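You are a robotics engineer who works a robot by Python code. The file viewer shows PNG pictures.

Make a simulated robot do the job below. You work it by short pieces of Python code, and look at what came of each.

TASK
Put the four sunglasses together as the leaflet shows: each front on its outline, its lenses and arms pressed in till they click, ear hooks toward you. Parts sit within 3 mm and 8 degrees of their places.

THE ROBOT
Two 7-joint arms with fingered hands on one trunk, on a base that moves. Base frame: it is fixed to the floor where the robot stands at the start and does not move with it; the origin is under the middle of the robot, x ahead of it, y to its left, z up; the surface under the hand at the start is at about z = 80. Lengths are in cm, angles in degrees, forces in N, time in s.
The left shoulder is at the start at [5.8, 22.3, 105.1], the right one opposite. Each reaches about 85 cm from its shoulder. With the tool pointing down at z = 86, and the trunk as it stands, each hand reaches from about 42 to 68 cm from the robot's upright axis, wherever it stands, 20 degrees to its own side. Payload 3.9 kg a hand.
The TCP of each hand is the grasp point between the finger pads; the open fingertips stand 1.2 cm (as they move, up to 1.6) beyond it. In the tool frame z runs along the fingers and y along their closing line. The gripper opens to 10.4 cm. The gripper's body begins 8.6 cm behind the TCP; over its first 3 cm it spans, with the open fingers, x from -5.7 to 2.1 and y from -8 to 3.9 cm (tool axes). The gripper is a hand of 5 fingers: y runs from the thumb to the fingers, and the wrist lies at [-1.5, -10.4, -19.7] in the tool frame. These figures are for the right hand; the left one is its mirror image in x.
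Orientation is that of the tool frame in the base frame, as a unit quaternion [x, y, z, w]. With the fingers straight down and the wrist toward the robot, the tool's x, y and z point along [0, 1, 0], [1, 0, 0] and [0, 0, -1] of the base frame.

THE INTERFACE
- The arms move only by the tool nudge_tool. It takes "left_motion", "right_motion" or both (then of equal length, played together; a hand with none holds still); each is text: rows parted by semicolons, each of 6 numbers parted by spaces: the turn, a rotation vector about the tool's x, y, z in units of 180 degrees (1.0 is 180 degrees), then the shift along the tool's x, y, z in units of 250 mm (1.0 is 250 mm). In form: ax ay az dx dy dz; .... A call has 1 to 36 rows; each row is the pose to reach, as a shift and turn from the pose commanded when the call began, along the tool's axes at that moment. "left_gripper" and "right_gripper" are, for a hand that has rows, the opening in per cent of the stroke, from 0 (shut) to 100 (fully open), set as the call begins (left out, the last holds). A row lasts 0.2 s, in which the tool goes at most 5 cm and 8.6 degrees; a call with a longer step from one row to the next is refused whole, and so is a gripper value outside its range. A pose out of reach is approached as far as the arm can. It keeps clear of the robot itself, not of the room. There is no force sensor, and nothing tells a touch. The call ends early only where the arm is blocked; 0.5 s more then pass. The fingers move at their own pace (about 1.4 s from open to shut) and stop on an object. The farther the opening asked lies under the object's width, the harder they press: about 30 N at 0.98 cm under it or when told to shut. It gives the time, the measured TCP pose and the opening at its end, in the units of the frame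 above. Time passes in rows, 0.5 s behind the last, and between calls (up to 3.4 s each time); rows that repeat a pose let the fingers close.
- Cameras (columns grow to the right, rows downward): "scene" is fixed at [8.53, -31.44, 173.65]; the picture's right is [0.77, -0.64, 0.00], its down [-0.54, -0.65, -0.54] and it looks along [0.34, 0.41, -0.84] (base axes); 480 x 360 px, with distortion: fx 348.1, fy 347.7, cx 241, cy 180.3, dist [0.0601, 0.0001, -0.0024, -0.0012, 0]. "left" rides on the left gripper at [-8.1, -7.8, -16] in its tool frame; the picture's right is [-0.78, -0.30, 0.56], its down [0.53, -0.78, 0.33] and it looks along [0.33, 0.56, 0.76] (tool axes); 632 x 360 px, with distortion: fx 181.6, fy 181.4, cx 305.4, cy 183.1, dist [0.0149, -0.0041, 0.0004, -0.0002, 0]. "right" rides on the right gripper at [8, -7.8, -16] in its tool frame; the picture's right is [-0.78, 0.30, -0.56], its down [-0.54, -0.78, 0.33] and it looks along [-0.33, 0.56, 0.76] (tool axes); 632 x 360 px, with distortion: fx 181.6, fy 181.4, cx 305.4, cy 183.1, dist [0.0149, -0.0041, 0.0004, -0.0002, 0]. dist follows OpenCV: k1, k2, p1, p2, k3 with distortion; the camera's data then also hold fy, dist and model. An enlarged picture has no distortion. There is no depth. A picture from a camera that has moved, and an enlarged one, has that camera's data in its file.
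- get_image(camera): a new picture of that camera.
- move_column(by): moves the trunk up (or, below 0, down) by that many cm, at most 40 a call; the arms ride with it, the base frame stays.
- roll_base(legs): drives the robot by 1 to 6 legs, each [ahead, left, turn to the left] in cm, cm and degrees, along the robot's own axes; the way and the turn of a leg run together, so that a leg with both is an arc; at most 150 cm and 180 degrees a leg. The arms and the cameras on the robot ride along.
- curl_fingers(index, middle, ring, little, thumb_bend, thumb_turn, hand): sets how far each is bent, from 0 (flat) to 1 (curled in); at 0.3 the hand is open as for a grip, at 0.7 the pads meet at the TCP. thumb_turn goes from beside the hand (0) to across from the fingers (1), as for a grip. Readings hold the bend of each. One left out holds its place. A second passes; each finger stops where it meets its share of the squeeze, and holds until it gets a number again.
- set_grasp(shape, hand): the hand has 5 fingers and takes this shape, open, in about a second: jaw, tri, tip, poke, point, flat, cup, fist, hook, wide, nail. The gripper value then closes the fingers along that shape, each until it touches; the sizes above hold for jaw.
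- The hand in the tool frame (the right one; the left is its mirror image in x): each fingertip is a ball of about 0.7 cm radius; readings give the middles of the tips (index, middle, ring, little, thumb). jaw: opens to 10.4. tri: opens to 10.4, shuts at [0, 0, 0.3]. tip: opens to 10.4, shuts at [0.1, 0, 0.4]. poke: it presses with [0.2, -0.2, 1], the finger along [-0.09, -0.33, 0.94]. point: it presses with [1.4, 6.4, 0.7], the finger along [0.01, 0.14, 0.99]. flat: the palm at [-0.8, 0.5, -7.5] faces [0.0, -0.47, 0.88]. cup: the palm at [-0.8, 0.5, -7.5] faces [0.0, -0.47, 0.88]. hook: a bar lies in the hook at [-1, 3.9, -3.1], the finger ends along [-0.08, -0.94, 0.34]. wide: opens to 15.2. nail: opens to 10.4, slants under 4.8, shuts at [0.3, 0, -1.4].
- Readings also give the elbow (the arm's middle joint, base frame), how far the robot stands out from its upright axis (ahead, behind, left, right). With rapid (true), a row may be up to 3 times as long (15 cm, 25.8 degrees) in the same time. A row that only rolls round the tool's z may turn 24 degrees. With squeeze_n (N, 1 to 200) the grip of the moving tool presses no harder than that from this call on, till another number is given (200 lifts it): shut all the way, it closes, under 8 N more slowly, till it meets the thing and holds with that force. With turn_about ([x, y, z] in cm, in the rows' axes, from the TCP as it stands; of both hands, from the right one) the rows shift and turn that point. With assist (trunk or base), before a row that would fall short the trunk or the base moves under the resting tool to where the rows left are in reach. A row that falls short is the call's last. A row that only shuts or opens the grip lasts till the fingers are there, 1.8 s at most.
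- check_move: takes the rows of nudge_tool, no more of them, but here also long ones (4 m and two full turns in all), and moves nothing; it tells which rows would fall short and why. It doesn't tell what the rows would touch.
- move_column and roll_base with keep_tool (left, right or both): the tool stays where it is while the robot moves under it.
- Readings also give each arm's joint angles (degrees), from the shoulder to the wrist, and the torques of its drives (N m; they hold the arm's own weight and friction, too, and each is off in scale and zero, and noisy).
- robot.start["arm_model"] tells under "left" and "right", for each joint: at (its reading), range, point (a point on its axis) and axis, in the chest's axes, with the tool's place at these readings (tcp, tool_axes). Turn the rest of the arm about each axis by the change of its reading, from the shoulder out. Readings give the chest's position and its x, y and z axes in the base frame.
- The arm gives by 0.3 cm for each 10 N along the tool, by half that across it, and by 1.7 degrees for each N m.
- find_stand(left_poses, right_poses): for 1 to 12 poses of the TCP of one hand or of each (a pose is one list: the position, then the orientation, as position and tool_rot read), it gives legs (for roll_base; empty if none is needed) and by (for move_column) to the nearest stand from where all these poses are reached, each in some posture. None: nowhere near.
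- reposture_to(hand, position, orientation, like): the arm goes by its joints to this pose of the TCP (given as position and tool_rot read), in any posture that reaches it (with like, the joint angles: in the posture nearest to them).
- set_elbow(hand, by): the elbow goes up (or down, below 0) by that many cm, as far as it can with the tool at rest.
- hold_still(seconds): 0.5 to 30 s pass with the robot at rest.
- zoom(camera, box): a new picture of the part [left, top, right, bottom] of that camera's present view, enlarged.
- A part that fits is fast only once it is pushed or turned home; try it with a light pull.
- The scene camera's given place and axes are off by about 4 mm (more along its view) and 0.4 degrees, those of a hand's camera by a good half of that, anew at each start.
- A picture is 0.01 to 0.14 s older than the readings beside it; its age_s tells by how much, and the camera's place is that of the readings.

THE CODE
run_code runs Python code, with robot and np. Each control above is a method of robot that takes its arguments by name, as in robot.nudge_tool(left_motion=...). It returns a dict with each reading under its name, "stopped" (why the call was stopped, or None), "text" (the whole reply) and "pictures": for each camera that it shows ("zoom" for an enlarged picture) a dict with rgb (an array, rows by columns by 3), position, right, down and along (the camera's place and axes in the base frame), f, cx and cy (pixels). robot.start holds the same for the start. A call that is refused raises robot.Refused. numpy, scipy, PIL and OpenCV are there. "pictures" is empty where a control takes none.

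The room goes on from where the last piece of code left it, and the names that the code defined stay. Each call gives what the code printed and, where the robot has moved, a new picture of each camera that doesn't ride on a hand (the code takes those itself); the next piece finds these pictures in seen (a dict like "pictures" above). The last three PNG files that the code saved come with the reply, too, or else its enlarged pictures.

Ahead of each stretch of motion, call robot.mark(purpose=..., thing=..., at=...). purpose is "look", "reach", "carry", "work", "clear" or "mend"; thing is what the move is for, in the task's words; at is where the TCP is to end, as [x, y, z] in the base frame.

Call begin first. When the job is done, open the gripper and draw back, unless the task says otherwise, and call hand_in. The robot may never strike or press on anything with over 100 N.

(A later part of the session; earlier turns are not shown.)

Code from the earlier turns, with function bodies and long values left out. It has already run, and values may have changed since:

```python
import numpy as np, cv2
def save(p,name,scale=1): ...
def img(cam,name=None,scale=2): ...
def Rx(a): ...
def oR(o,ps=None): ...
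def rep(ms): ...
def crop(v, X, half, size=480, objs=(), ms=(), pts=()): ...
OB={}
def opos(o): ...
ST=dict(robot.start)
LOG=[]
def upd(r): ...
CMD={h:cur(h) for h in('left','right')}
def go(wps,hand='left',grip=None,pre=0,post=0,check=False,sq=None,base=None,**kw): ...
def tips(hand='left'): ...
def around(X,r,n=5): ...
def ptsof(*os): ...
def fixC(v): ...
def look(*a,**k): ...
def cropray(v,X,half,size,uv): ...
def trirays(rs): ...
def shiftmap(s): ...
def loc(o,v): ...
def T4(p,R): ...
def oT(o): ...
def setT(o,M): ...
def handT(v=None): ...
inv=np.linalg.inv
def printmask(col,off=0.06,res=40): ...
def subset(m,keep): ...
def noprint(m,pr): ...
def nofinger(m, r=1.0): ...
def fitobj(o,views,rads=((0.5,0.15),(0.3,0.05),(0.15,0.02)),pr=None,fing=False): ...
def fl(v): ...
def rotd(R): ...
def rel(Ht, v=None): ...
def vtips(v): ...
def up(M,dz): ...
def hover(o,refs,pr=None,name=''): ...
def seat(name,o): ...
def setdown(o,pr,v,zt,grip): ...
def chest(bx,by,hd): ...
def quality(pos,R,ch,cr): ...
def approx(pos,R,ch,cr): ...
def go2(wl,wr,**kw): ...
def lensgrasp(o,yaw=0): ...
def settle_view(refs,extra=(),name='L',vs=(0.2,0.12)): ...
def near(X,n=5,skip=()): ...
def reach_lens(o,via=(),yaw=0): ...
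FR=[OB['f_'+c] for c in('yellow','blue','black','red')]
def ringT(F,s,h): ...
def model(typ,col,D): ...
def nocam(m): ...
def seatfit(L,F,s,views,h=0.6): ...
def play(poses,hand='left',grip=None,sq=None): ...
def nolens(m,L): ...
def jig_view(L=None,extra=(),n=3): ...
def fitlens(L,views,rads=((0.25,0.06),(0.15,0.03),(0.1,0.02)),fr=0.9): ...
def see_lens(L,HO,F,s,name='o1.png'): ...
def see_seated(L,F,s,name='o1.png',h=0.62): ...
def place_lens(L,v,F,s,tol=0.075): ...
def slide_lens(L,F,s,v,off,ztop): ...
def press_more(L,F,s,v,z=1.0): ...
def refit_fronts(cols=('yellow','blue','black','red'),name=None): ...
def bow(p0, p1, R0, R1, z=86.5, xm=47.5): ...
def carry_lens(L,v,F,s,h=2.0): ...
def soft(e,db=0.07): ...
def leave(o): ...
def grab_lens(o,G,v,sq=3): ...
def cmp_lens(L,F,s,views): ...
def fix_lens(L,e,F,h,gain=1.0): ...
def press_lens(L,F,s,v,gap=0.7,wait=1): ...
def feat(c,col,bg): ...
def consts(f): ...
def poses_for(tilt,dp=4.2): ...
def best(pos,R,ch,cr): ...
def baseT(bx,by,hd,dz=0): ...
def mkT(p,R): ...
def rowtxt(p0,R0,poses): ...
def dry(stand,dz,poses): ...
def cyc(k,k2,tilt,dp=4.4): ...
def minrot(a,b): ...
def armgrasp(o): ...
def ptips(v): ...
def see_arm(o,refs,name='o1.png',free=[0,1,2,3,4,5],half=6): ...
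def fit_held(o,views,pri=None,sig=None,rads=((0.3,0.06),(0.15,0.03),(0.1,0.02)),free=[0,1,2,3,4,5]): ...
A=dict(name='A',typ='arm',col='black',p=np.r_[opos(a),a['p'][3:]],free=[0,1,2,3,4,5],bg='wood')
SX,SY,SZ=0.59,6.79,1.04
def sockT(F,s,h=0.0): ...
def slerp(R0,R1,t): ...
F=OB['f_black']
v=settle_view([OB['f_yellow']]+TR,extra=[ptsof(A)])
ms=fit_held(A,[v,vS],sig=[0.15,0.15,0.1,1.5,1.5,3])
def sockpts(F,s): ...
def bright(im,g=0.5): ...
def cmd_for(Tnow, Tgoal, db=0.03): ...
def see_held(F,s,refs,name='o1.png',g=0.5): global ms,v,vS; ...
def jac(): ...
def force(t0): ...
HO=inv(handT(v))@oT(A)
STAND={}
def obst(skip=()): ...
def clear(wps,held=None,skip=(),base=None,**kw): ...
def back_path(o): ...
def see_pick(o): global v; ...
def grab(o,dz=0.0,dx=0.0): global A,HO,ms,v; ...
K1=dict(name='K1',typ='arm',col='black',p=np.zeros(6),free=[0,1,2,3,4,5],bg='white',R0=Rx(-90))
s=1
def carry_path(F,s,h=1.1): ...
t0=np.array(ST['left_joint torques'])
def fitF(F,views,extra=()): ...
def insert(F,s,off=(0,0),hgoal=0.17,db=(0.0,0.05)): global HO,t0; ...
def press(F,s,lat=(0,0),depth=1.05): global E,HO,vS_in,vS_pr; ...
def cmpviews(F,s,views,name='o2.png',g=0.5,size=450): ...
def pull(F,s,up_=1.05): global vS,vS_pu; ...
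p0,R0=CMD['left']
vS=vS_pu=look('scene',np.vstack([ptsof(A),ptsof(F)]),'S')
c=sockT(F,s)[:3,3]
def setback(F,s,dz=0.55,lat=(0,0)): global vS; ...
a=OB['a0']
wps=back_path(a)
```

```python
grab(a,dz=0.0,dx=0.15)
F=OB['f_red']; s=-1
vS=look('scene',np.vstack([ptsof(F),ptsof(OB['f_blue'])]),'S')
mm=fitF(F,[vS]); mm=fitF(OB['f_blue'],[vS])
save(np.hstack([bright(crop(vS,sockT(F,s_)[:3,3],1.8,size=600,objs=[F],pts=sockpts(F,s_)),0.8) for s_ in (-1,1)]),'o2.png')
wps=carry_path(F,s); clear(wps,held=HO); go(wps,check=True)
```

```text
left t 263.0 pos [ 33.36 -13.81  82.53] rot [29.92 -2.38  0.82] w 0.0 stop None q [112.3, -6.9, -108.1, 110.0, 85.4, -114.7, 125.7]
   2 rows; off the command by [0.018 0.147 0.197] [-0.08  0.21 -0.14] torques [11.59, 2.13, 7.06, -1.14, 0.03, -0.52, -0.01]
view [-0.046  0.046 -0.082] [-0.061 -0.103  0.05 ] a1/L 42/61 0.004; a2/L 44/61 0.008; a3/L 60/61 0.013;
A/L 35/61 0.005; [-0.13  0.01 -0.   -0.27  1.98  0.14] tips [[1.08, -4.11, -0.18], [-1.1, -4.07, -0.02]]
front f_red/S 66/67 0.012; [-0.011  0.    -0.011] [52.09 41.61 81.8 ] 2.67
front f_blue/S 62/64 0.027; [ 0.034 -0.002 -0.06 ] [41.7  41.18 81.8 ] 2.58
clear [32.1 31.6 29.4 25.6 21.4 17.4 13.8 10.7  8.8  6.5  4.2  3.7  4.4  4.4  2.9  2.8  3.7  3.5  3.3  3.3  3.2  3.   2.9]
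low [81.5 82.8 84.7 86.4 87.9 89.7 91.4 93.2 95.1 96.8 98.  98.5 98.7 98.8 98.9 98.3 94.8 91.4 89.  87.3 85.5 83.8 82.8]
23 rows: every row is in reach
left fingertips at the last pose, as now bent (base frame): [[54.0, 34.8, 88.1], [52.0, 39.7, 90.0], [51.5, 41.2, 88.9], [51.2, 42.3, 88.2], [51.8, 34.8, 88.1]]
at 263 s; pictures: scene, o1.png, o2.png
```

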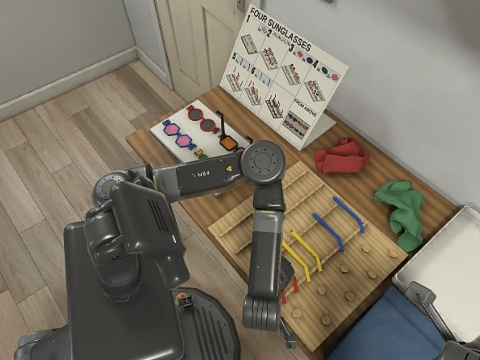

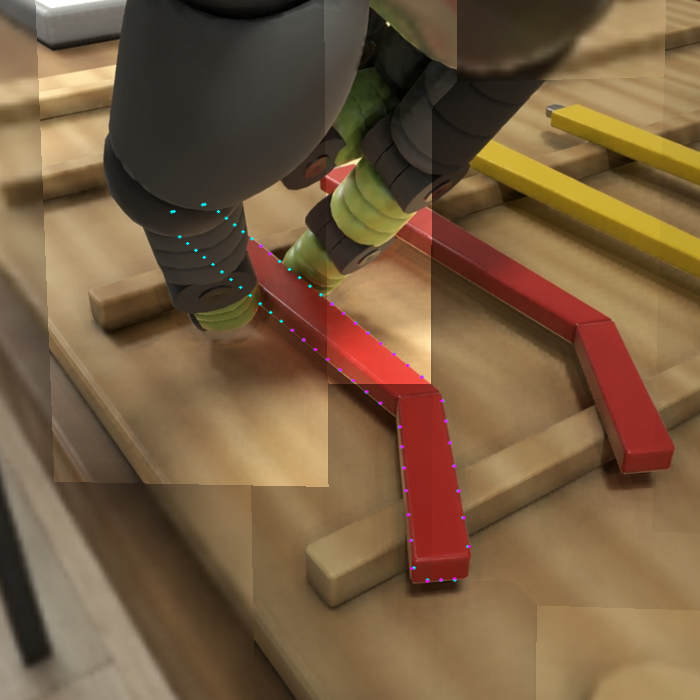

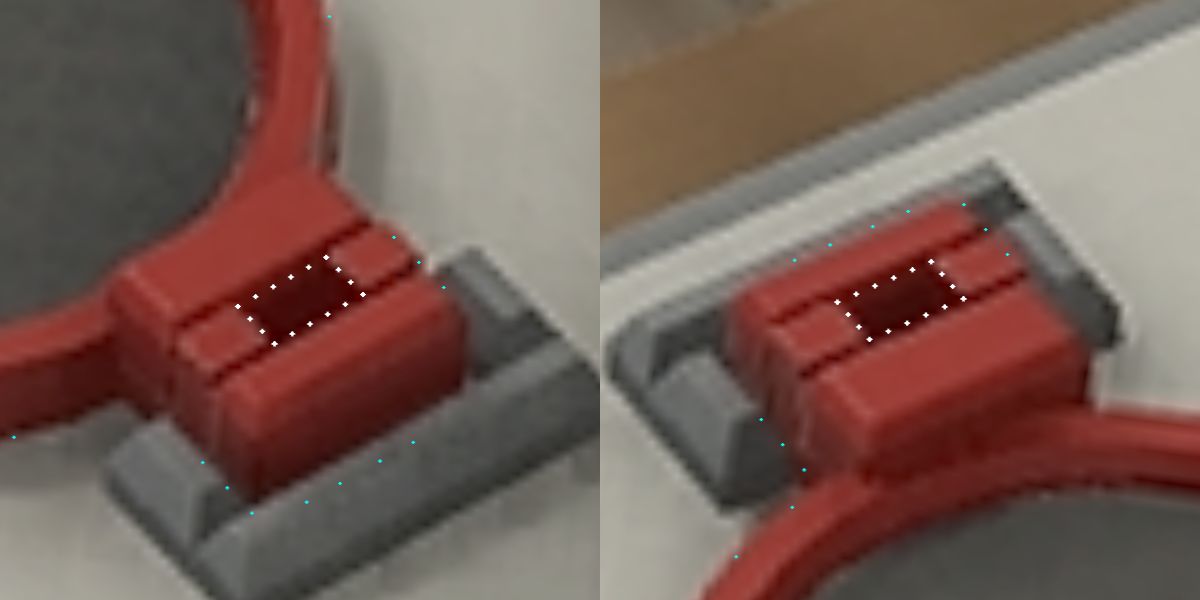

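```python
r=robot.get_image(camera='left'); print({k:r[k] for k in r if k.startswith('left_') and 'joint' not in k}); print(ST['left_fingertips'],ST['left_bend'])
v_=look('left',np.vstack([around(ptips(v).mean(0),2.5),ptsof(A)]),'L'); v_['d']=v['d'].copy()
save(crop(v_,ptips(v).mean(0),3,size=900,objs=[A],pts=ptips(v)),'o1.png')
```

```text
{}
[[-0.16, 0.93, 0.61], [0.76, -0.38, -4.66], [2.6, -0.73, -5.42], [3.74, -0.7, -6.19], [0.04, -1.23, 0.35]] [0.63, 0.93, 0.95, 0.96, 0.69, 1.0]
at 263 s; pictures: o1.png
```

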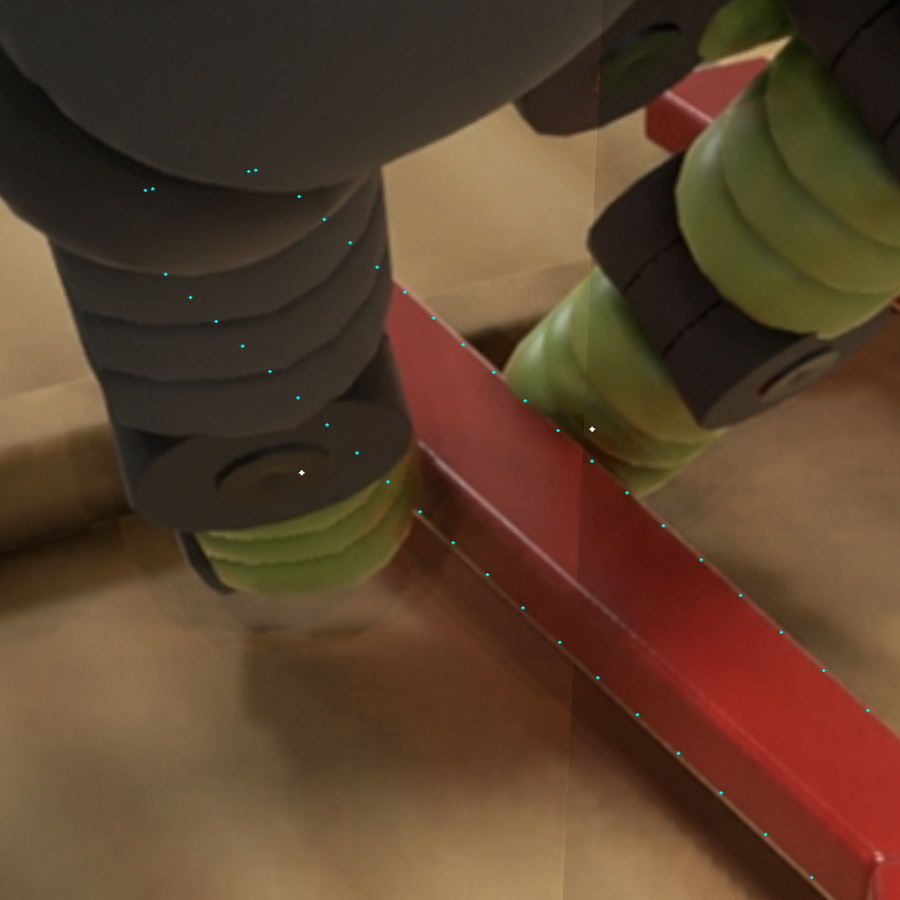

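```python
r=robot.hold_still(seconds=0.5); upd(r)
print(ST['left_fingertips'],ST['left_bend'],ST['left_gripper_width'])
v_=look('left',np.vstack([around(ptips(v).mean(0),2.5),ptsof(A)]),'L'); v_['d']=v['d'].copy()
save(crop(v_,ptips(v).mean(0),5,size=900,objs=[A],pts=ptips(v)),'o1.png')
print([ (i,l.get('left_bend'),l.get('left_gripper_width'),l.get('left_fingertips')[0]) for i,l in enumerate(LOG[-14:])] if isinstance(LOG[-1],dict) else LOG[-1])
```

```text
[[-0.05, 0.86, 0.56], [0.79, -0.33, -5.07], [2.5, -0.74, -5.9], [3.58, -0.76, -6.54], [0.03, -1.12, 0.34]] [0.66, 0.96, 0.98, 0.99, 0.67, 1.0] 0.44
('left', (array([ 33.342, -13.957,  82.333]), array([[-0.028,  0.999,  0.038],
       [ 0.866,  0.005,  0.5  ],
       [ 0.499,  0.047, -0.865]])), {'stopped': None, 'text': "time_s: 263.0\nleft_position: [33.36, -13.81, 82.53]\nleft_tool_rot: [0.678, 0.688, 0.197, -0.168]\nleft_gripper_width: 0.0\nleft_shape: tip\nleft_bend: [0.63, 0.93, 0.95, 0.96, 0.69, 1.0]\nleft_fingertips: [[-0.16, 0.93, 0.61], [0.76, -0.38, -4.66], [2.6, -0.73, -5.42], [3.74, -0.7, -6.19], [0.04, -1.23, 0.35]]\nleft_joint angles: [112.3, -6.9, -108.1, 110.0, 85.4, -114.7, 125.7]\nleft_joint torques: [11.59, 2.13, 7.06, -1.14, 0.03, -0.52, -0.01]\nleft_elbow: [40.94, -1.01, 111.27]\nright_position: [38.62, -47.92, 111.13]\nright_tool_rot: [0.827, 0.563, -0.001, -0.001]\nright_gripper_width: 10.37\nright_shape: jaw\nright_bend: [0.3, 0.3, 0.3, 0.3, 0.3, 0.97]\nright_fingertips: [[0.64, 5.79, 0.24], [-1.08, 5.93, 0.37], [-2.82, 5.87, 0.02], [-4.3, 5.66, -1.92], [0.0, -5.84, 0.21]]\nright_joint angles: [114.5, 50.8, -60.4, 95.5, -102.9, 103.0, -140.5]\nright_joint torques: [11.83, -2.31, 7.78, -1.19, -0.39, -0.72, 0.02]\nright_elbow: [7.53, -55.85, 111.45]\nleft joints allow a turn about the tool's z of: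 [240.0, -40.0]\ntrunk travel left (down, up): [-17.5, 21.6]\nrobot x, y, heading: [-0.27, -2.45, -21.6]\nstands out: [60.5, 42.4, 28.2, 54.6]\nchest position: [1.61, -3.49, 105.57]\nchest axes: [[0.9169, -0.3608, -0.1705], [0.3665, 0.9304, 0.0019], [0.1579, -0.0643, 0.9854]]", 'time_s': 263.0, 'left_position': [33.36, -13.81, 82.53], 'left_tool_rot': [0.678, 0.688, 0.197, -0.168], 'left_gripper_width': 0.0, 'left_shape': 'tip', 'left_bend': [0.63, 0.93, 0.95, 0.96, 0.69, 1.0], 'left_fingertips': [[-0.16, 0.93, 0.61], [0.76, -0.38, -4.66], [2.6, -0.73, -5.42], [3.74, -0.7, -6.19], [0.04, -1.23, 0.35]], 'left_joint angles': [112.3, -6.9, -108.1, 110.0, 85.4, -114.7, 125.7], 'left_joint torques': [11.59, 2.13, 7.06, -1.14, 0.03, -0.52, -0.01], 'left_elbow': [40.94, -1.01, 111.27], 'right_position': [38.62, -47.92, 111.13], 'right_tool_rot': [0.827, 0.563, -0.001, -0.001], 'right_gripper_width': 10.37, 'right_shape': 'jaw', 'right_bend': [0.3, 0.3, 0.3, 0.3, 0.3, 0.97], 'right_fingertips': [[0.64, 5.79, 0.24], [-1.08, 5.93, 0.37], [-2.82, 5.87, 0.02], [-4.3, 5.66, -1.92], [0.0, -5.84, 0.21]], 'right_joint angles': [114.5, 50.8, -60.4, 95.5, -102.9, 103.0, -140.5], 'right_joint torques': [11.83, -2.31, 7.78, -1.19, -0.39, -0.72, 0.02], 'right_elbow': [7.53, -55.85, 111.45], "left joints allow a turn about the tool's z of": [240.0, -40.0], 'trunk travel left (down, up)': [-17.5, 21.6], 'robot x, y, heading': [-0.27, -2.45, -21.6], 'stands out': [60.5, 42.4, 28.2, 54.6], 'chest position': [1.61, -3.49, 105.57], 'chest axes': [[0.9169, -0.3608, -0.1705], [0.3665, 0.9304, 0.0019], [0.1579, -0.0643, 0.9854]]})
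at 264 s; pictures: scene, o1.png
```

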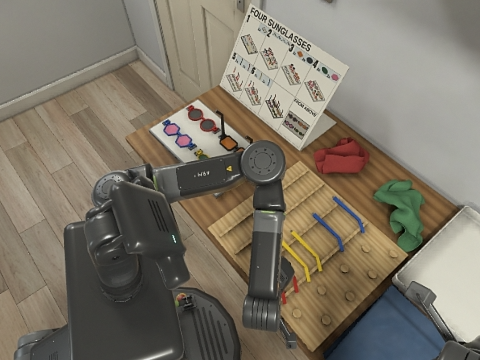

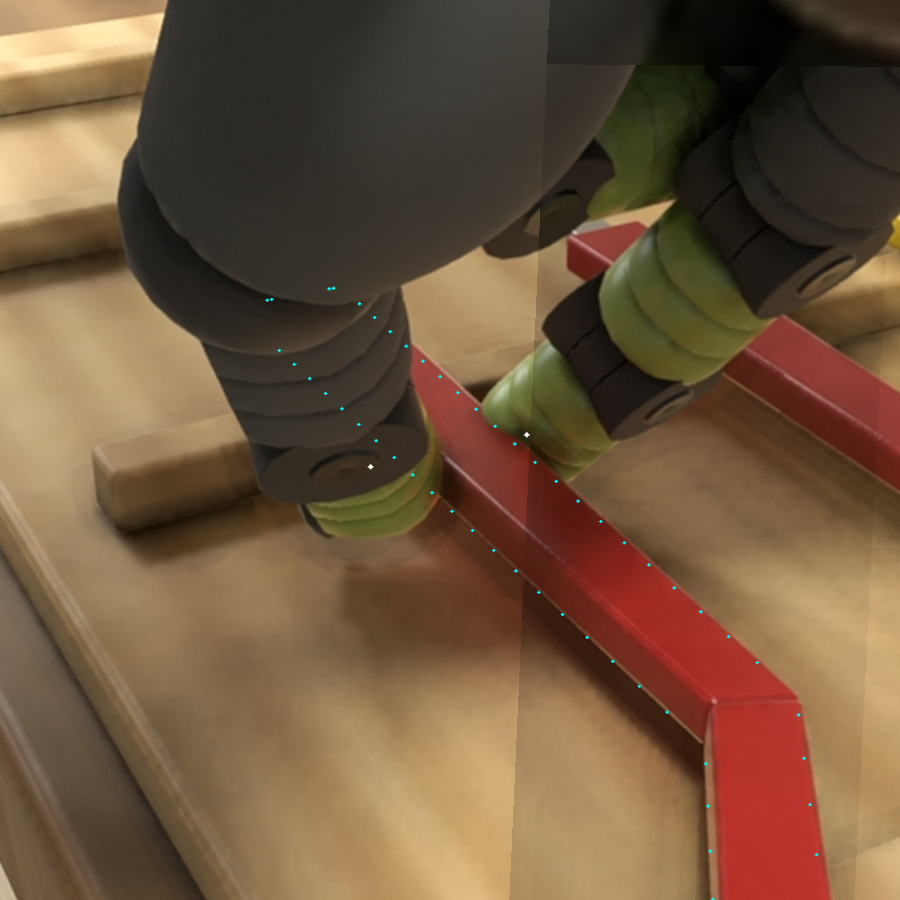

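```python
def refit_hand(o,refs):
    global A,HO,v,ms
    A=dict(name='A',typ='arm',col=o['col'],p=np.r_[opos(o),o['p'][3:]],free=[0,1,2,3,4,5],bg='wood')
    v=settle_view(refs,extra=[ptsof(A),tips()])
    ms=fit_held(A,[v],sig=[0.2,0.05,0.05,1,3,2])
    print(rep(ms), np.round(A['p']-np.r_[opos(o),o['p'][3:]],2),'tips',np.round((ptips(v)-opos(A))@oR(A),2).tolist())
    HO=inv(handT(v))@oT(A); A['R0']=Rx(-90); A['bg']='white'; setT(A,handT(v)@HO)
refit_hand(a,[OB['a1'],OB['a2'],OB['a3']])
CORR_PLACE=np.array([-0.07,-0.2,-0.05])
wps=carry_path(F,s); clear(wps,held=HO); go(wps,check=True)
robot.mark(purpose='carry',thing='red arm (first)',at=fl((sockT(F,s,0.12)@inv(HO))[:3,3]))
go(wps); print(ST['left_elbow'],ST['left_fingertips'])
t0=np.array(ST['left_joint torques'])
refs=[OB['f_yellow'],OB['f_blue']]+[OB[n] for n in ('a1','a2','a3')]
E=see_held(F,s,refs,g=0.8)
img('left','l.png',1)
```

```text
view [-0.042  0.047 -0.072] [-0.064 -0.104  0.052] a1/L 43/61 0.005; a2/L 45/61 0.007; a3/L 60/61 0.015;
A/L 36/61 0.004; [-0.04  0.01 -0.    0.    2.49  0.1 ] tips [[0.92, -4.03, -0.09], [-1.07, -4.08, -0.02]]
clear [32.1 31.6 29.4 25.6 21.4 17.4 13.8 10.8  8.8  6.5  4.2  3.7  4.4  4.4  2.9  2.8  3.7  3.3  3.2  3.2  3.1  2.9  2.8]
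low [81.5 82.8 84.7 86.4 88.  89.7 91.5 93.3 95.1 96.8 98.  98.5 98.7 98.8 99.  98.3 94.7 91.4 89.  87.2 85.5 83.8 82.8]
23 rows: every row is in reach
left fingertips at the last pose, as now bent (base frame): [[53.8, 34.8, 88.1], [51.8, 39.9, 90.1], [51.3, 41.4, 89.0], [51.1, 42.5, 88.4], [51.8, 34.8, 88.1]]
left t 269.4 pos [52.81 35.31 88.31] rot [-60.12  -3.74   7.22] w 0.68 stop None q [149.7, 130.3, -116.6, 96.0, 113.1, -64.1, 15.3]
   23 rows; off the command by [-0.123  0.302  0.152] [0.   0.22 0.18]
[11.55, 44.97, 88.98] [[-0.08, 0.94, 0.44], [0.76, -0.33, -5.89], [2.51, -0.35, -6.66], [3.66, -0.53, -6.97], [-0.09, -1.19, 0.26]]
view [ 0.277  0.045 -0.093] [ 0.033 -0.212  0.021] f_yellow/L 57/60 0.016; f_blue/L 23/64 0.040; a1/L 59/61 0.030; a2/L 35/61 0.015; a3/L 59/61 0.023;
A/L 39/61 0.008; A/S 18/61 0.005; fit-hand [-0.08  0.05  0.06 -0.41  0.45  1.59]
in front [-0.04  0.11  1.19] [-0.632  0.736  1.705]
at 269 s; pictures: scene, o1.png, l.png
```

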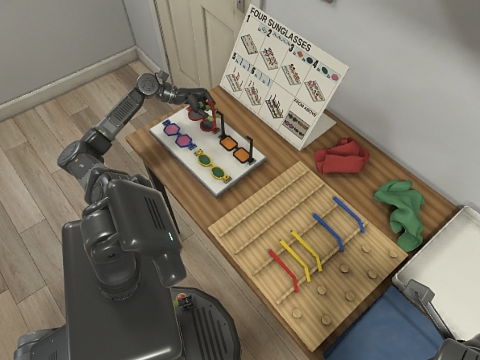

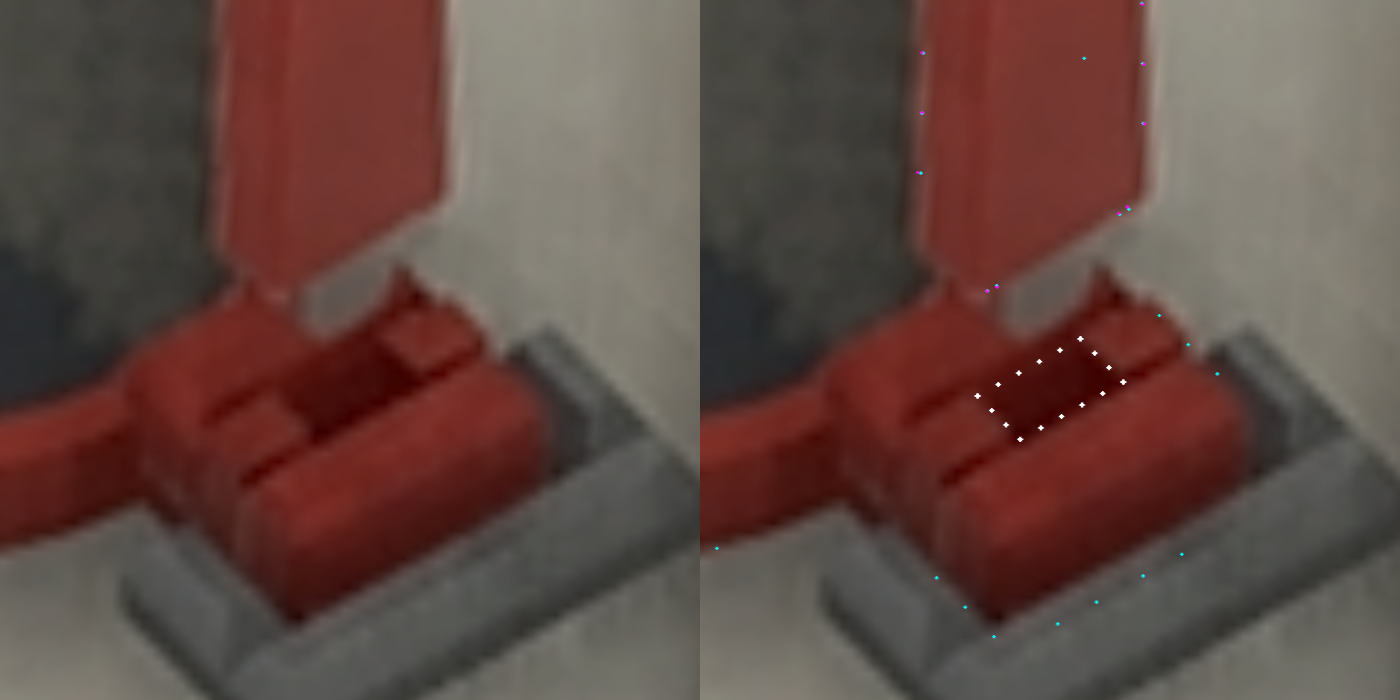

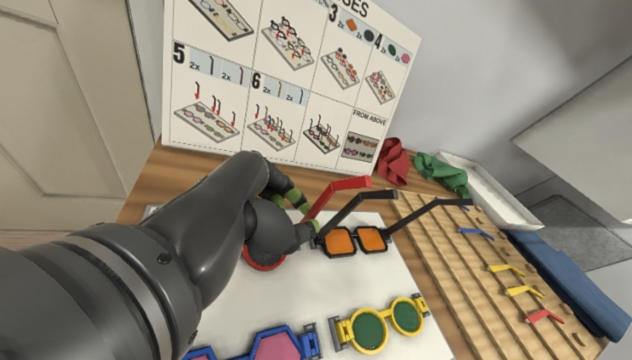

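```python
SY=6.76
insert(F,s,off=(0,0.01),db=(0.02,0.09))
E=see_held(F,s,refs,g=0.8)
```

```text
shift [ 0.04 -0.07 -1.19] [-0.03 -0.07 -0.  ]
left t 270.7 pos [52.79 34.98 87.25] rot [-59.54  -3.39   5.09] w 0.62 stop None q [150.6, 130.3, -118.2, 94.6, 114.0, -64.8, 11.5]
   4 rows; off the command by [-0.112  0.043  0.114] [ 0.01  0.23 -0.03] torques [1.06, -14.15, 7.33, 2.69, 0.49, 0.64, -0.05]
force [ 0.9 -0.9 -2.1]
view [ 0.152  0.222 -0.081] [-0.05  -0.111  0.103] f_yellow/L 56/60 0.016; f_blue/L 22/64 0.037; a1/L 59/61 0.031; a2/L 34/61 0.013; a3/L 59/61 0.025;
A/L 36/61 0.008; A/S 13/61 0.013; fit-hand [ 0.11 -0.02 -0.03 -0.29 -1.72 -0.65]
in front [-0.   -0.    0.11] [-0.149 -1.788 -0.95 ]
at 271 s; pictures: scene, o1.png
```

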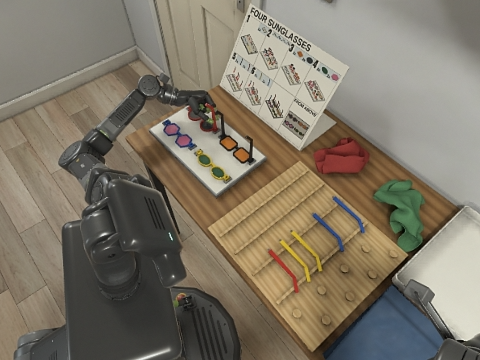

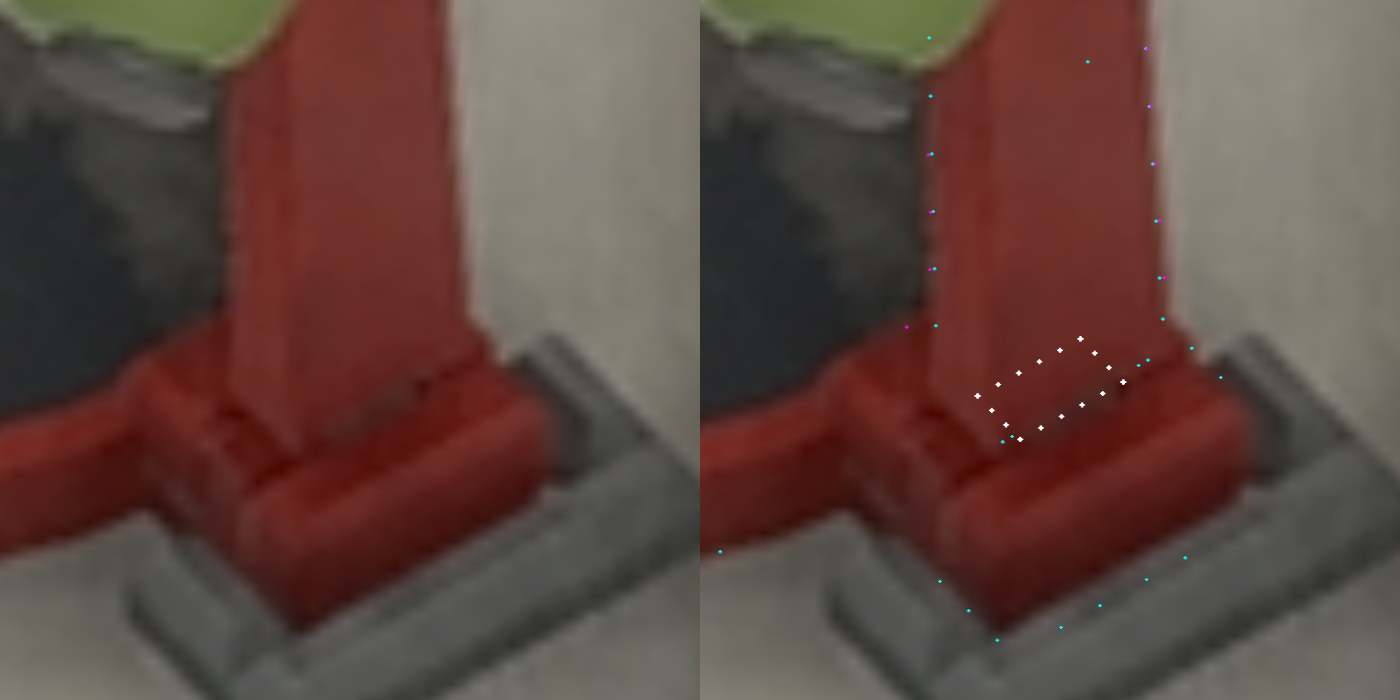

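```python
def press(F,s,lat=(0,0),depth=1.05):
    global HO,vS_in,vS_pr,vS
    vS_in=vS; HO=inv(handT(v))@oT(A)
    p0,R0=CMD['left']; p1=p0+np.r_[lat,0]
    robot.mark(purpose='work',thing=A['col']+' arm: press till it clicks',at=fl(p1+[0,0,-0.3]))
    play([(p1,R0)]+[(p1+[0,0,-depth*t],R0) for t in (0.25,0.5,0.75,1.0)],grip=0,sq=18)
    print('force',force(t0))
    vS=vS_pr=look('scene',np.vstack([ptsof(A),ptsof(F)]),'S')
press(F,s,lat=(0.11,0.02),depth=1.05); cmpviews(F,s,[vS_in,vS_pr],g=0.8)
```

```text
left t 272.3 pos [53.1  35.05 86.9 ] rot [-59.72  -4.07   4.67] w 0.48 stop None q [149.8, 130.0, -119.8, 93.4, 115.9, -62.9, 9.1]
   5 rows; off the command by [0.088 0.093 0.814] [-0.13 -0.54 -0.06] torques [-1.91, -9.69, 2.41, 0.61, -1.22, -0.71, -0.4]
force [ -1.8  -0.5 -13. ]
at 272 s; pictures: scene, o2.png
```

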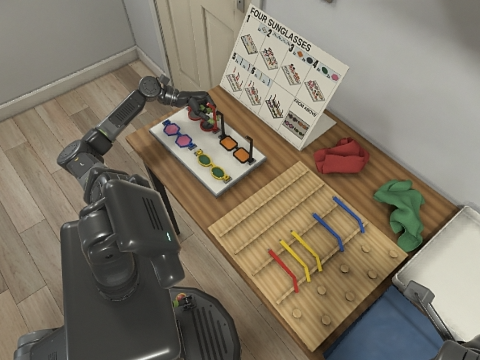

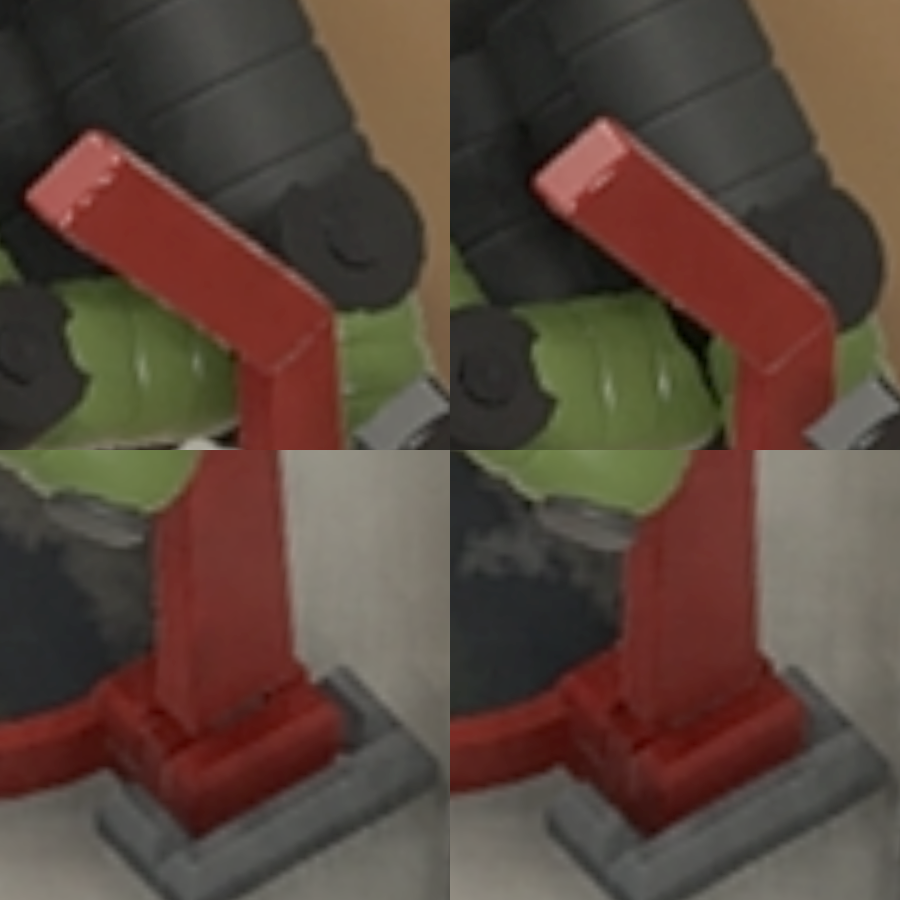

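```python
pull(F,s,up_=1.33)
```

```text
left t 273.2 pos [52.96 35.2  87.52] rot [-59.51  -3.65   5.01] w 0.45 stop None q [148.7, 129.5, -118.4, 94.2, 115.7, -63.3, 10.7]
   3 rows; off the command by [-0.052  0.243  0.104] [ 0.05 -0.02  0.03] torques [1.0, -15.44, 8.46, 2.88, 0.9, 0.68, 0.01]
force [-0.2 -0.3  0.5]
at 273 s; pictures: scene, o1.png
```

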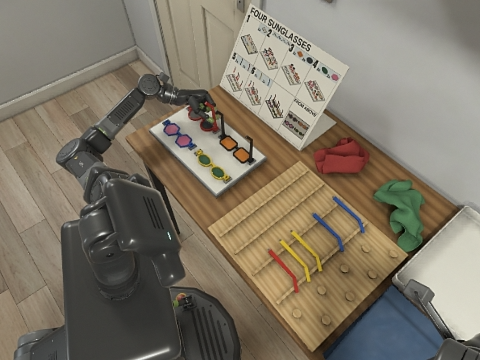

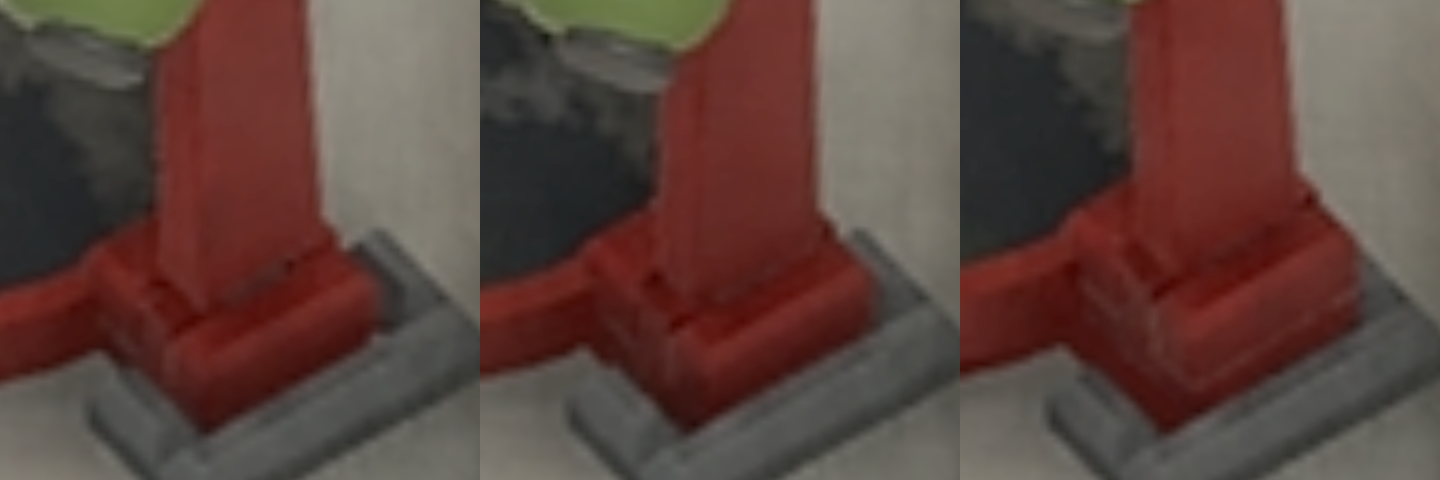

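```python
setback(F,s,dz=0.55,lat=(-0.03,0))
STAND['r1']=sockT(F,s,0.1)
a=OB['a1']; CORR_PICK=np.array([0.0,-0.2,-0.03]); wps=back_path(a); clear(wps); go(wps,check=True)
```

```text
left t 273.8 pos [52.84 35.18 87.17] rot [-59.46  -3.82   4.92] w 0.45 stop None q [148.9, 129.7, -119.1, 94.0, 115.8, -63.0, 10.0]
   2 rows; off the command by [-0.142  0.223  0.304] [ 0.1  -0.19  0.03] torques [0.81, -13.49, 6.83, 2.11, 0.43, 0.35, -0.14]
force [-0.9  0.2 -2.7]
clear [ 0.8  1.   1.9  2.2  2.3  2.9  3.7  4.1  6.1  3.8  3.5  4.9  7.3  9.1 12.2 15.9 20.  23.8 26.8 28.6 29.4 29.9 30.3]
low [ 84.1  84.8  86.8  90.6  95.3  98.8 100.  100.2 100.1 100.   99.4  98.2  96.5  94.7  92.9  91.1  89.4  88.   86.7  85.3  83.8  82.2  81.2]
23 rows: every row is in reach
left fingertips at the last pose, as now bent (base frame): [[38.5, -13.6, 82.1], [37.2, -16.0, 87.9], [37.0, -14.8, 89.3], [36.8, -14.0, 90.3], [36.7, -13.7, 82.1]]
at 274 s; pictures: scene, o1.png
```

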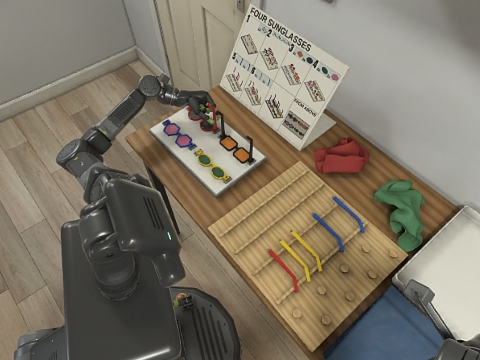

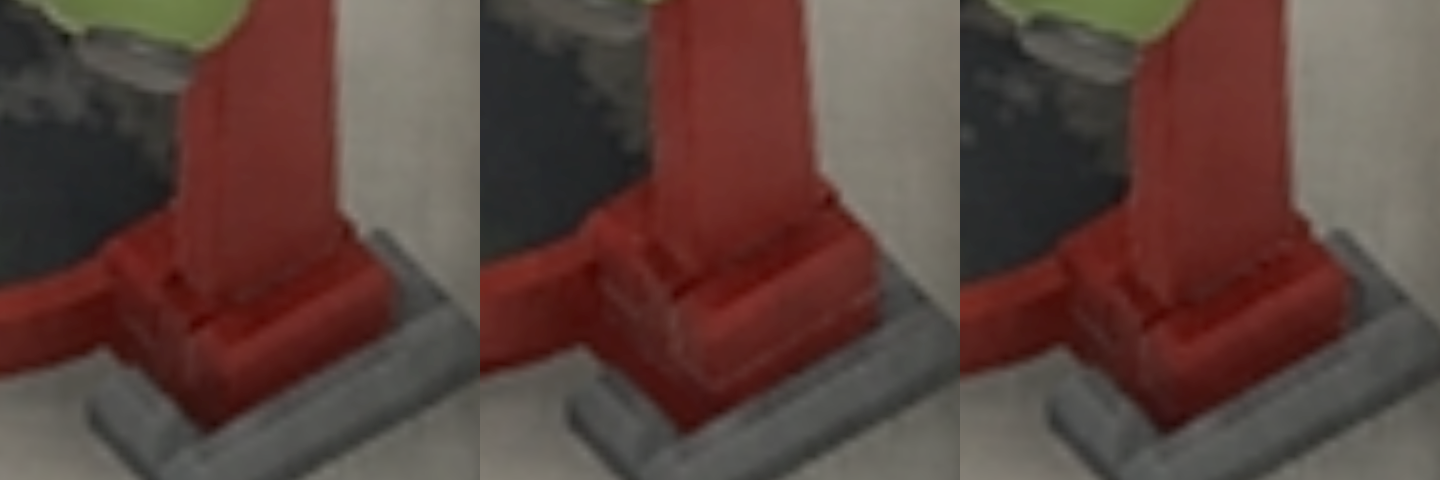

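```python
robot.mark(purpose='reach',thing='red arm (second)',at=fl(wps[-1][0]))
go(wps,grip=2.8,pre=2)
see_pick(a)
```

```text
left t 281.1 pos [ 37.63 -13.63  82.58] rot [29.99 -2.29  0.82] w 3.05 stop None q [109.6, -1.8, -108.3, 106.9, 78.4, -115.1, 117.6]
   25 rows; off the command by [-0.09   0.25   0.257] [ 0.    0.29 -0.1 ]
view [-0.012 -0.081 -0.06 ] [-0.044 -0.191 -0.067] a1/L 54/61 0.006; a2/L 33/61 0.008; a3/L 49/61 0.008; a5/L 61/61 0.008;
hand-goal [-0.11 -0.06  0.11] [-0.094  0.335 -0.07 ] tips [[2.13, -3.99, 0.19], [-2.24, -4.18, -0.0]] elbow [42.0, 1.63, 110.57]
at 281 s; pictures: scene, o1.png
```

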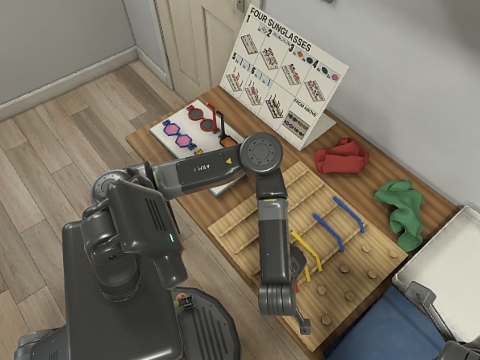

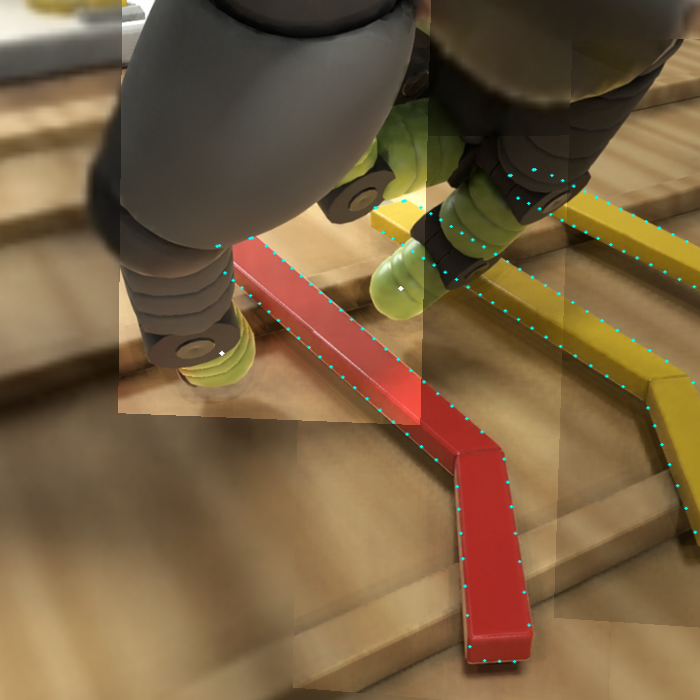

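```python
grab(a,dz=-0.07,dx=0.04); print(ST['left_fingertips'])
F=OB['f_red']; s=1
vS=look('scene',np.vstack([ptsof(F),ptsof(OB['f_blue'])]),'S')
mm=fitF(F,[vS])
STAND['r1']=sockT(F,-1,0.1); R1=dict(K1,name='R1',col='red',p=np.zeros(6)); R1.pop('pri',None); R1.pop('sig',None); setT(R1,STAND['r1'])
save(np.hstack([bright(crop(vS,sockT(F,1)[:3,3],1.8,size=600,objs=[F],pts=sockpts(F,1)),0.8),crop(vS,opos(F)+[0,-3,4],11,size=600,objs=[F,R1])]),'o2.png')
CORR_PLACE=np.array([-0.03,-0.27,-0.08])
wps=carry_path(F,s); clear(wps,held=HO); go(wps,check=True)
```

```text
left t 283.2 pos [ 37.67 -13.62  82.59] rot [29.99 -2.29  0.82] w 0.8 stop None q [109.6, -1.7, -108.3, 106.9, 78.4, -115.1, 117.6]
   2 rows; off the command by [-0.09   0.26   0.337] [ 0.    0.29 -0.1 ] torques [12.17, 1.64, 7.33, -0.97, -0.18, -0.55, 0.04]
view [ 0.036 -0.055 -0.12 ] [-0.05  -0.137 -0.034] a2/L 35/61 0.008; a3/L 50/61 0.007; a5/L 61/61 0.006;
A/L 39/61 0.004; [ 0.12 -0.   -0.    0.22  1.35  0.65] tips [[1.02, -4.04, 0.07], [-1.09, -3.99, -0.01]]
[[-0.08, 1.19, 0.42], [0.92, -0.32, -5.4], [2.53, -0.7, -6.14], [3.59, -0.72, -6.79], [-0.02, -0.92, 0.39]]
front f_red/S 59/67 0.012; [ 0.101 -0.005 -0.424] [52.2  41.61 81.8 ] 2.24
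clear [30.  29.7 27.4 23.5 19.3 15.3 11.8  9.2  7.3  4.6  3.7  4.1  4.7  2.5  2.6  2.6  4.5  7.   8.8 10.5 11.6 12.1 12.2 12.2]
low [81.5 82.7 84.7 86.4 88.1 89.9 91.8 93.7 95.6 97.3 98.3 98.7 98.7 98.8 98.9 98.7 96.9 93.9 91.1 89.  87.3 85.5 83.8 82.8]
24 rows: every row is in reach
left fingertips at the last pose, as now bent (base frame): [[53.4, 48.4, 88.0], [51.3, 53.8, 90.0], [50.8, 55.2, 89.0], [50.6, 56.3, 88.4], [51.3, 48.3, 88.0]]
at 283 s; pictures: scene, o1.png, o2.png
```

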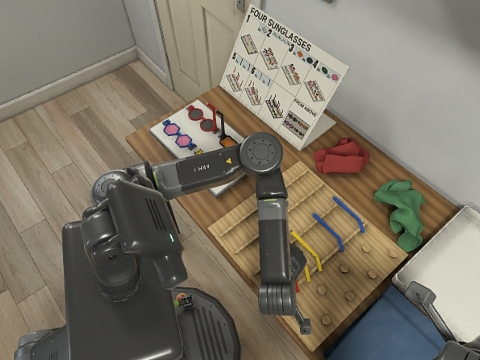

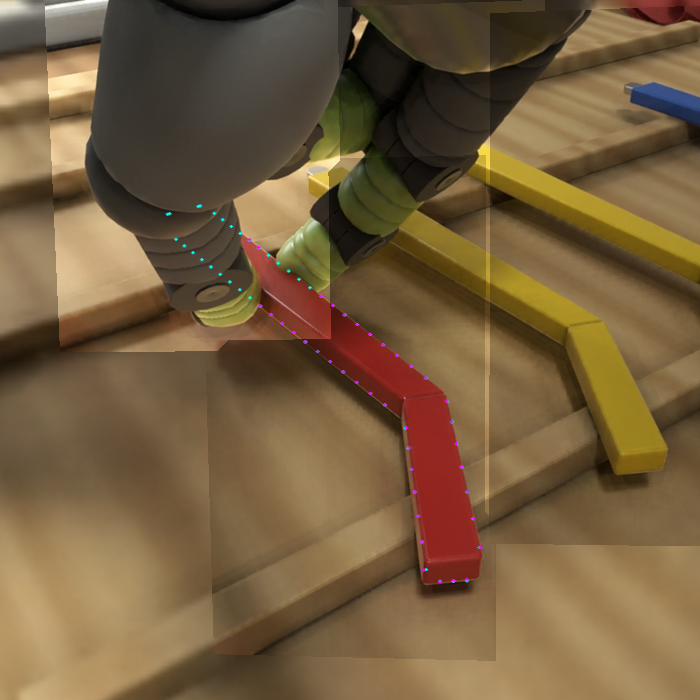

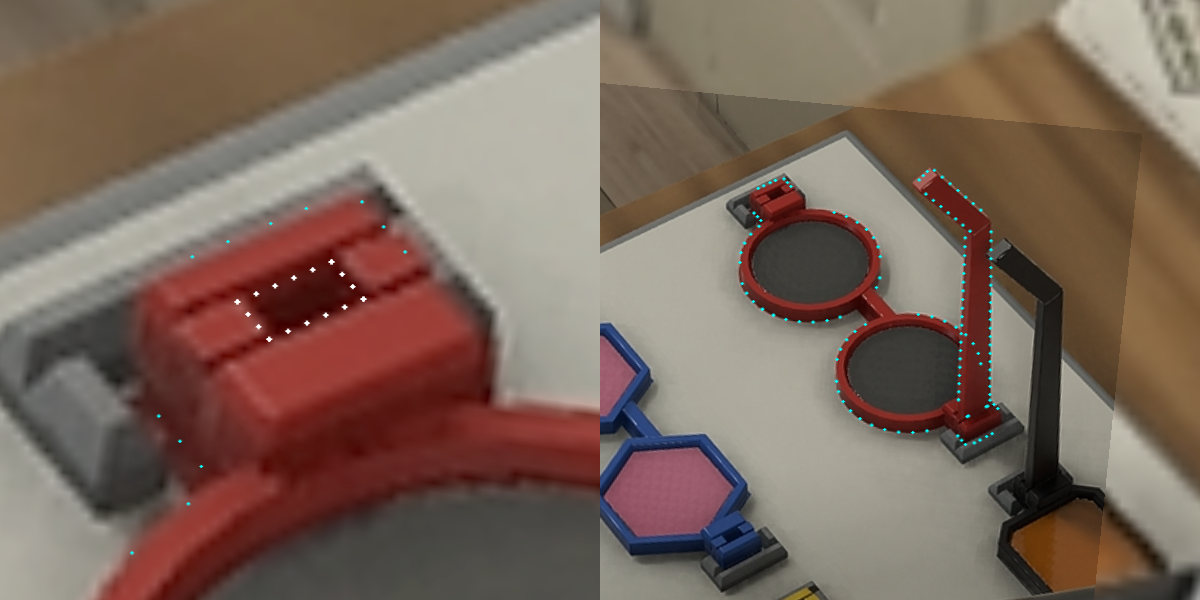

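```python
robot.mark(purpose='carry',thing='red arm (second)',at=fl((sockT(F,s,0.12)@inv(HO))[:3,3]))
go(wps); print(ST['left_elbow'],ST['left_fingertips'])
t0=np.array(ST['left_joint torques'])
refs=[OB['f_yellow'],OB['f_blue']]+[OB[n] for n in ('a2','a3')]
E=see_held(F,s,refs,g=0.8)
img('left','l.png',1)
```

```text
left t 289.2 pos [52.25 48.62 88.2 ] rot [-59.83  -3.31   5.26] w 0.89 stop None q [152.4, 119.5, -112.2, 60.5, 121.2, -83.2, -5.9]
   24 rows; off the command by [-0.027  0.115  0.165] [ 0.4   0.14 -0.08]
[16.42, 46.27, 92.81] [[-0.14, 1.08, 0.33], [0.86, -0.21, -5.85], [2.49, -0.36, -6.58], [3.7, -0.6, -7.02], [-0.01, -1.04, 0.29]]
view [ 0.177  0.093 -0.254] [-0.108 -0.205  0.041] f_yellow/L 48/60 0.014; f_blue/L 55/64 0.023; a2/L 41/61 0.042; a3/L 53/61 0.033;
A/L 39/61 0.003; A/S 20/61 0.009; fit-hand [-0.03  0.14  0.07  1.24 -0.56  0.16]
in front [0.09 0.02 1.05] [ 1.365 -0.374 -0.055]
at 289 s; pictures: scene, o1.png, l.png
```

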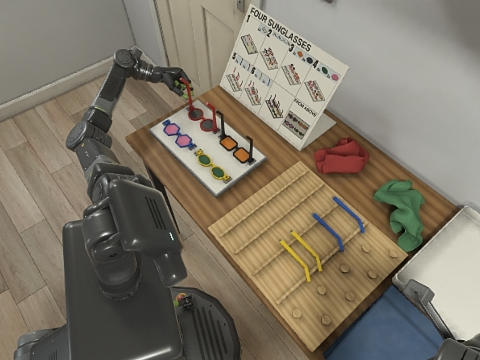

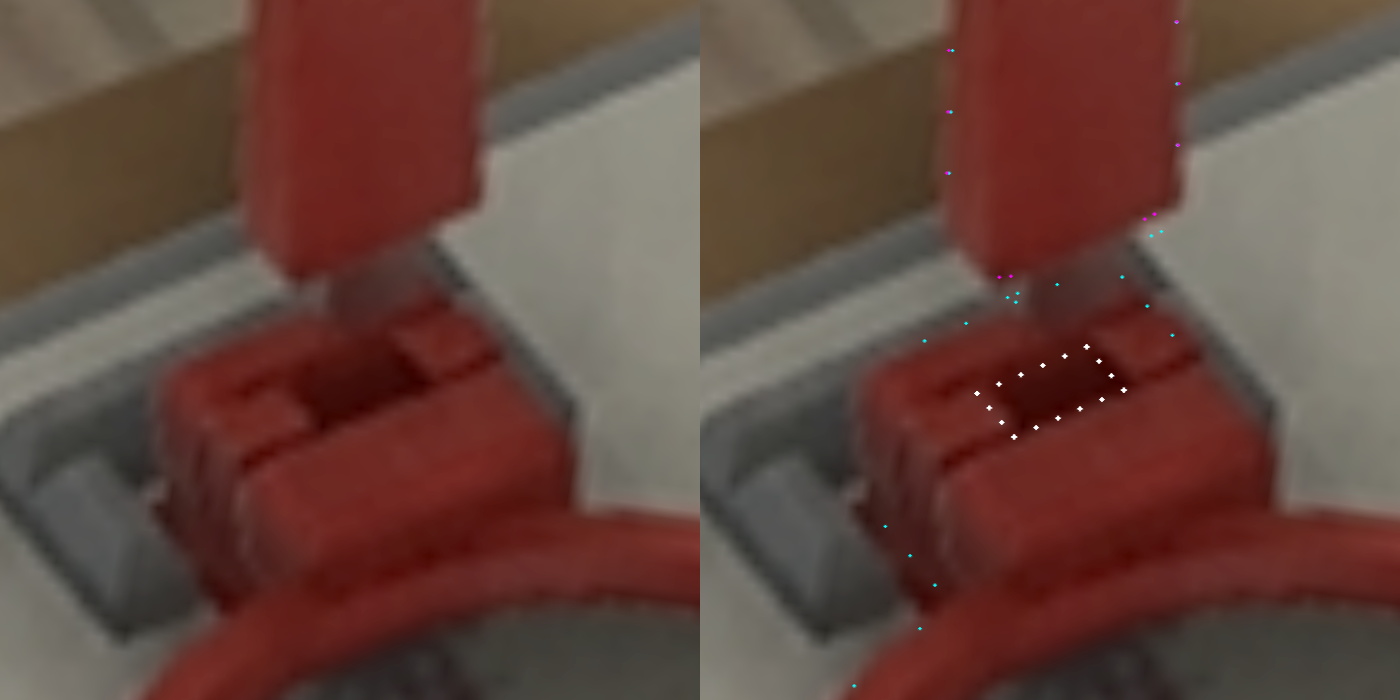

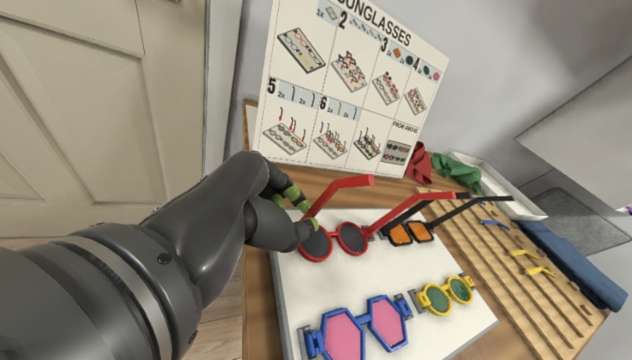

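```python
vS=look('scene',np.vstack([ptsof(A),ptsof(*FR),ptsof(R1,K1)]),'S')
for f_ in FR: fitF(f_,[vS])
v=settle_view(FR,extra=[ptsof(A),ptsof(R1)])
setT(A,handT(v)@HO); p1=A['p'].copy()
ms=fit_held(A,[v,vS],sig=[0.15,0.15,0.15,2,2,2],rads=((0.3,0.1),(0.2,0.05),(0.12,0.03),(0.1,0.02)))
E=inv(oT(F))@oT(A); print(rep(ms),'fit-hand',np.round(A['p']-p1,2))
print('in front',np.round(E[:3,3]-[SX,s*SY,SZ],2), rotd(E[:3,:3]@Rx(90)))
c=sockT(F,s)[:3,3]
save(np.hstack([bright(crop(vS,c+[0,0,0.3],1.8,size=700,objs=[A,F],ms=ms[1:],pts=sockpts(F,s)),0.8),crop(vS,c+[0,0,7],7,size=700,objs=[A],ms=ms[1:])]),'o1.png')
save(crop(v,opos(A)+[0,0,7],7,size=700,objs=[A,F],ms=ms[:1]),'o2.png')
```

```text
front f_yellow/S 60/60 0.011; [-0.011 -0.031  0.029] [42.58 23.54 81.8 ] 2.68
front f_blue/S 60/64 0.025; [-0.015  0.004 -0.152] [41.69 41.18 81.8 ] 2.43
front f_black/S 60/66 0.017; [-0.003 -0.051  0.172] [53.02 24.   81.8 ] 2.67
front f_red/S 58/67 0.013; [ 0.006  0.016 -0.097] [52.2  41.62 81.8 ] 2.15
view [ 0.145  0.145 -0.084] [-0.134 -0.081 -0.055] f_yellow/L 47/60 0.008; f_blue/L 55/64 0.029; f_black/L 37/66 0.028; f_red/L 39/67 0.023;
A/L 39/61 0.005; A/S 20/61 0.006; fit-hand [-0.    0.09  0.    1.27 -0.42  0.83]
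in front [0.09 0.06 1.13] [ 1.55  -0.298  0.731]
at 289 s; pictures: o1.png, o2.png
```

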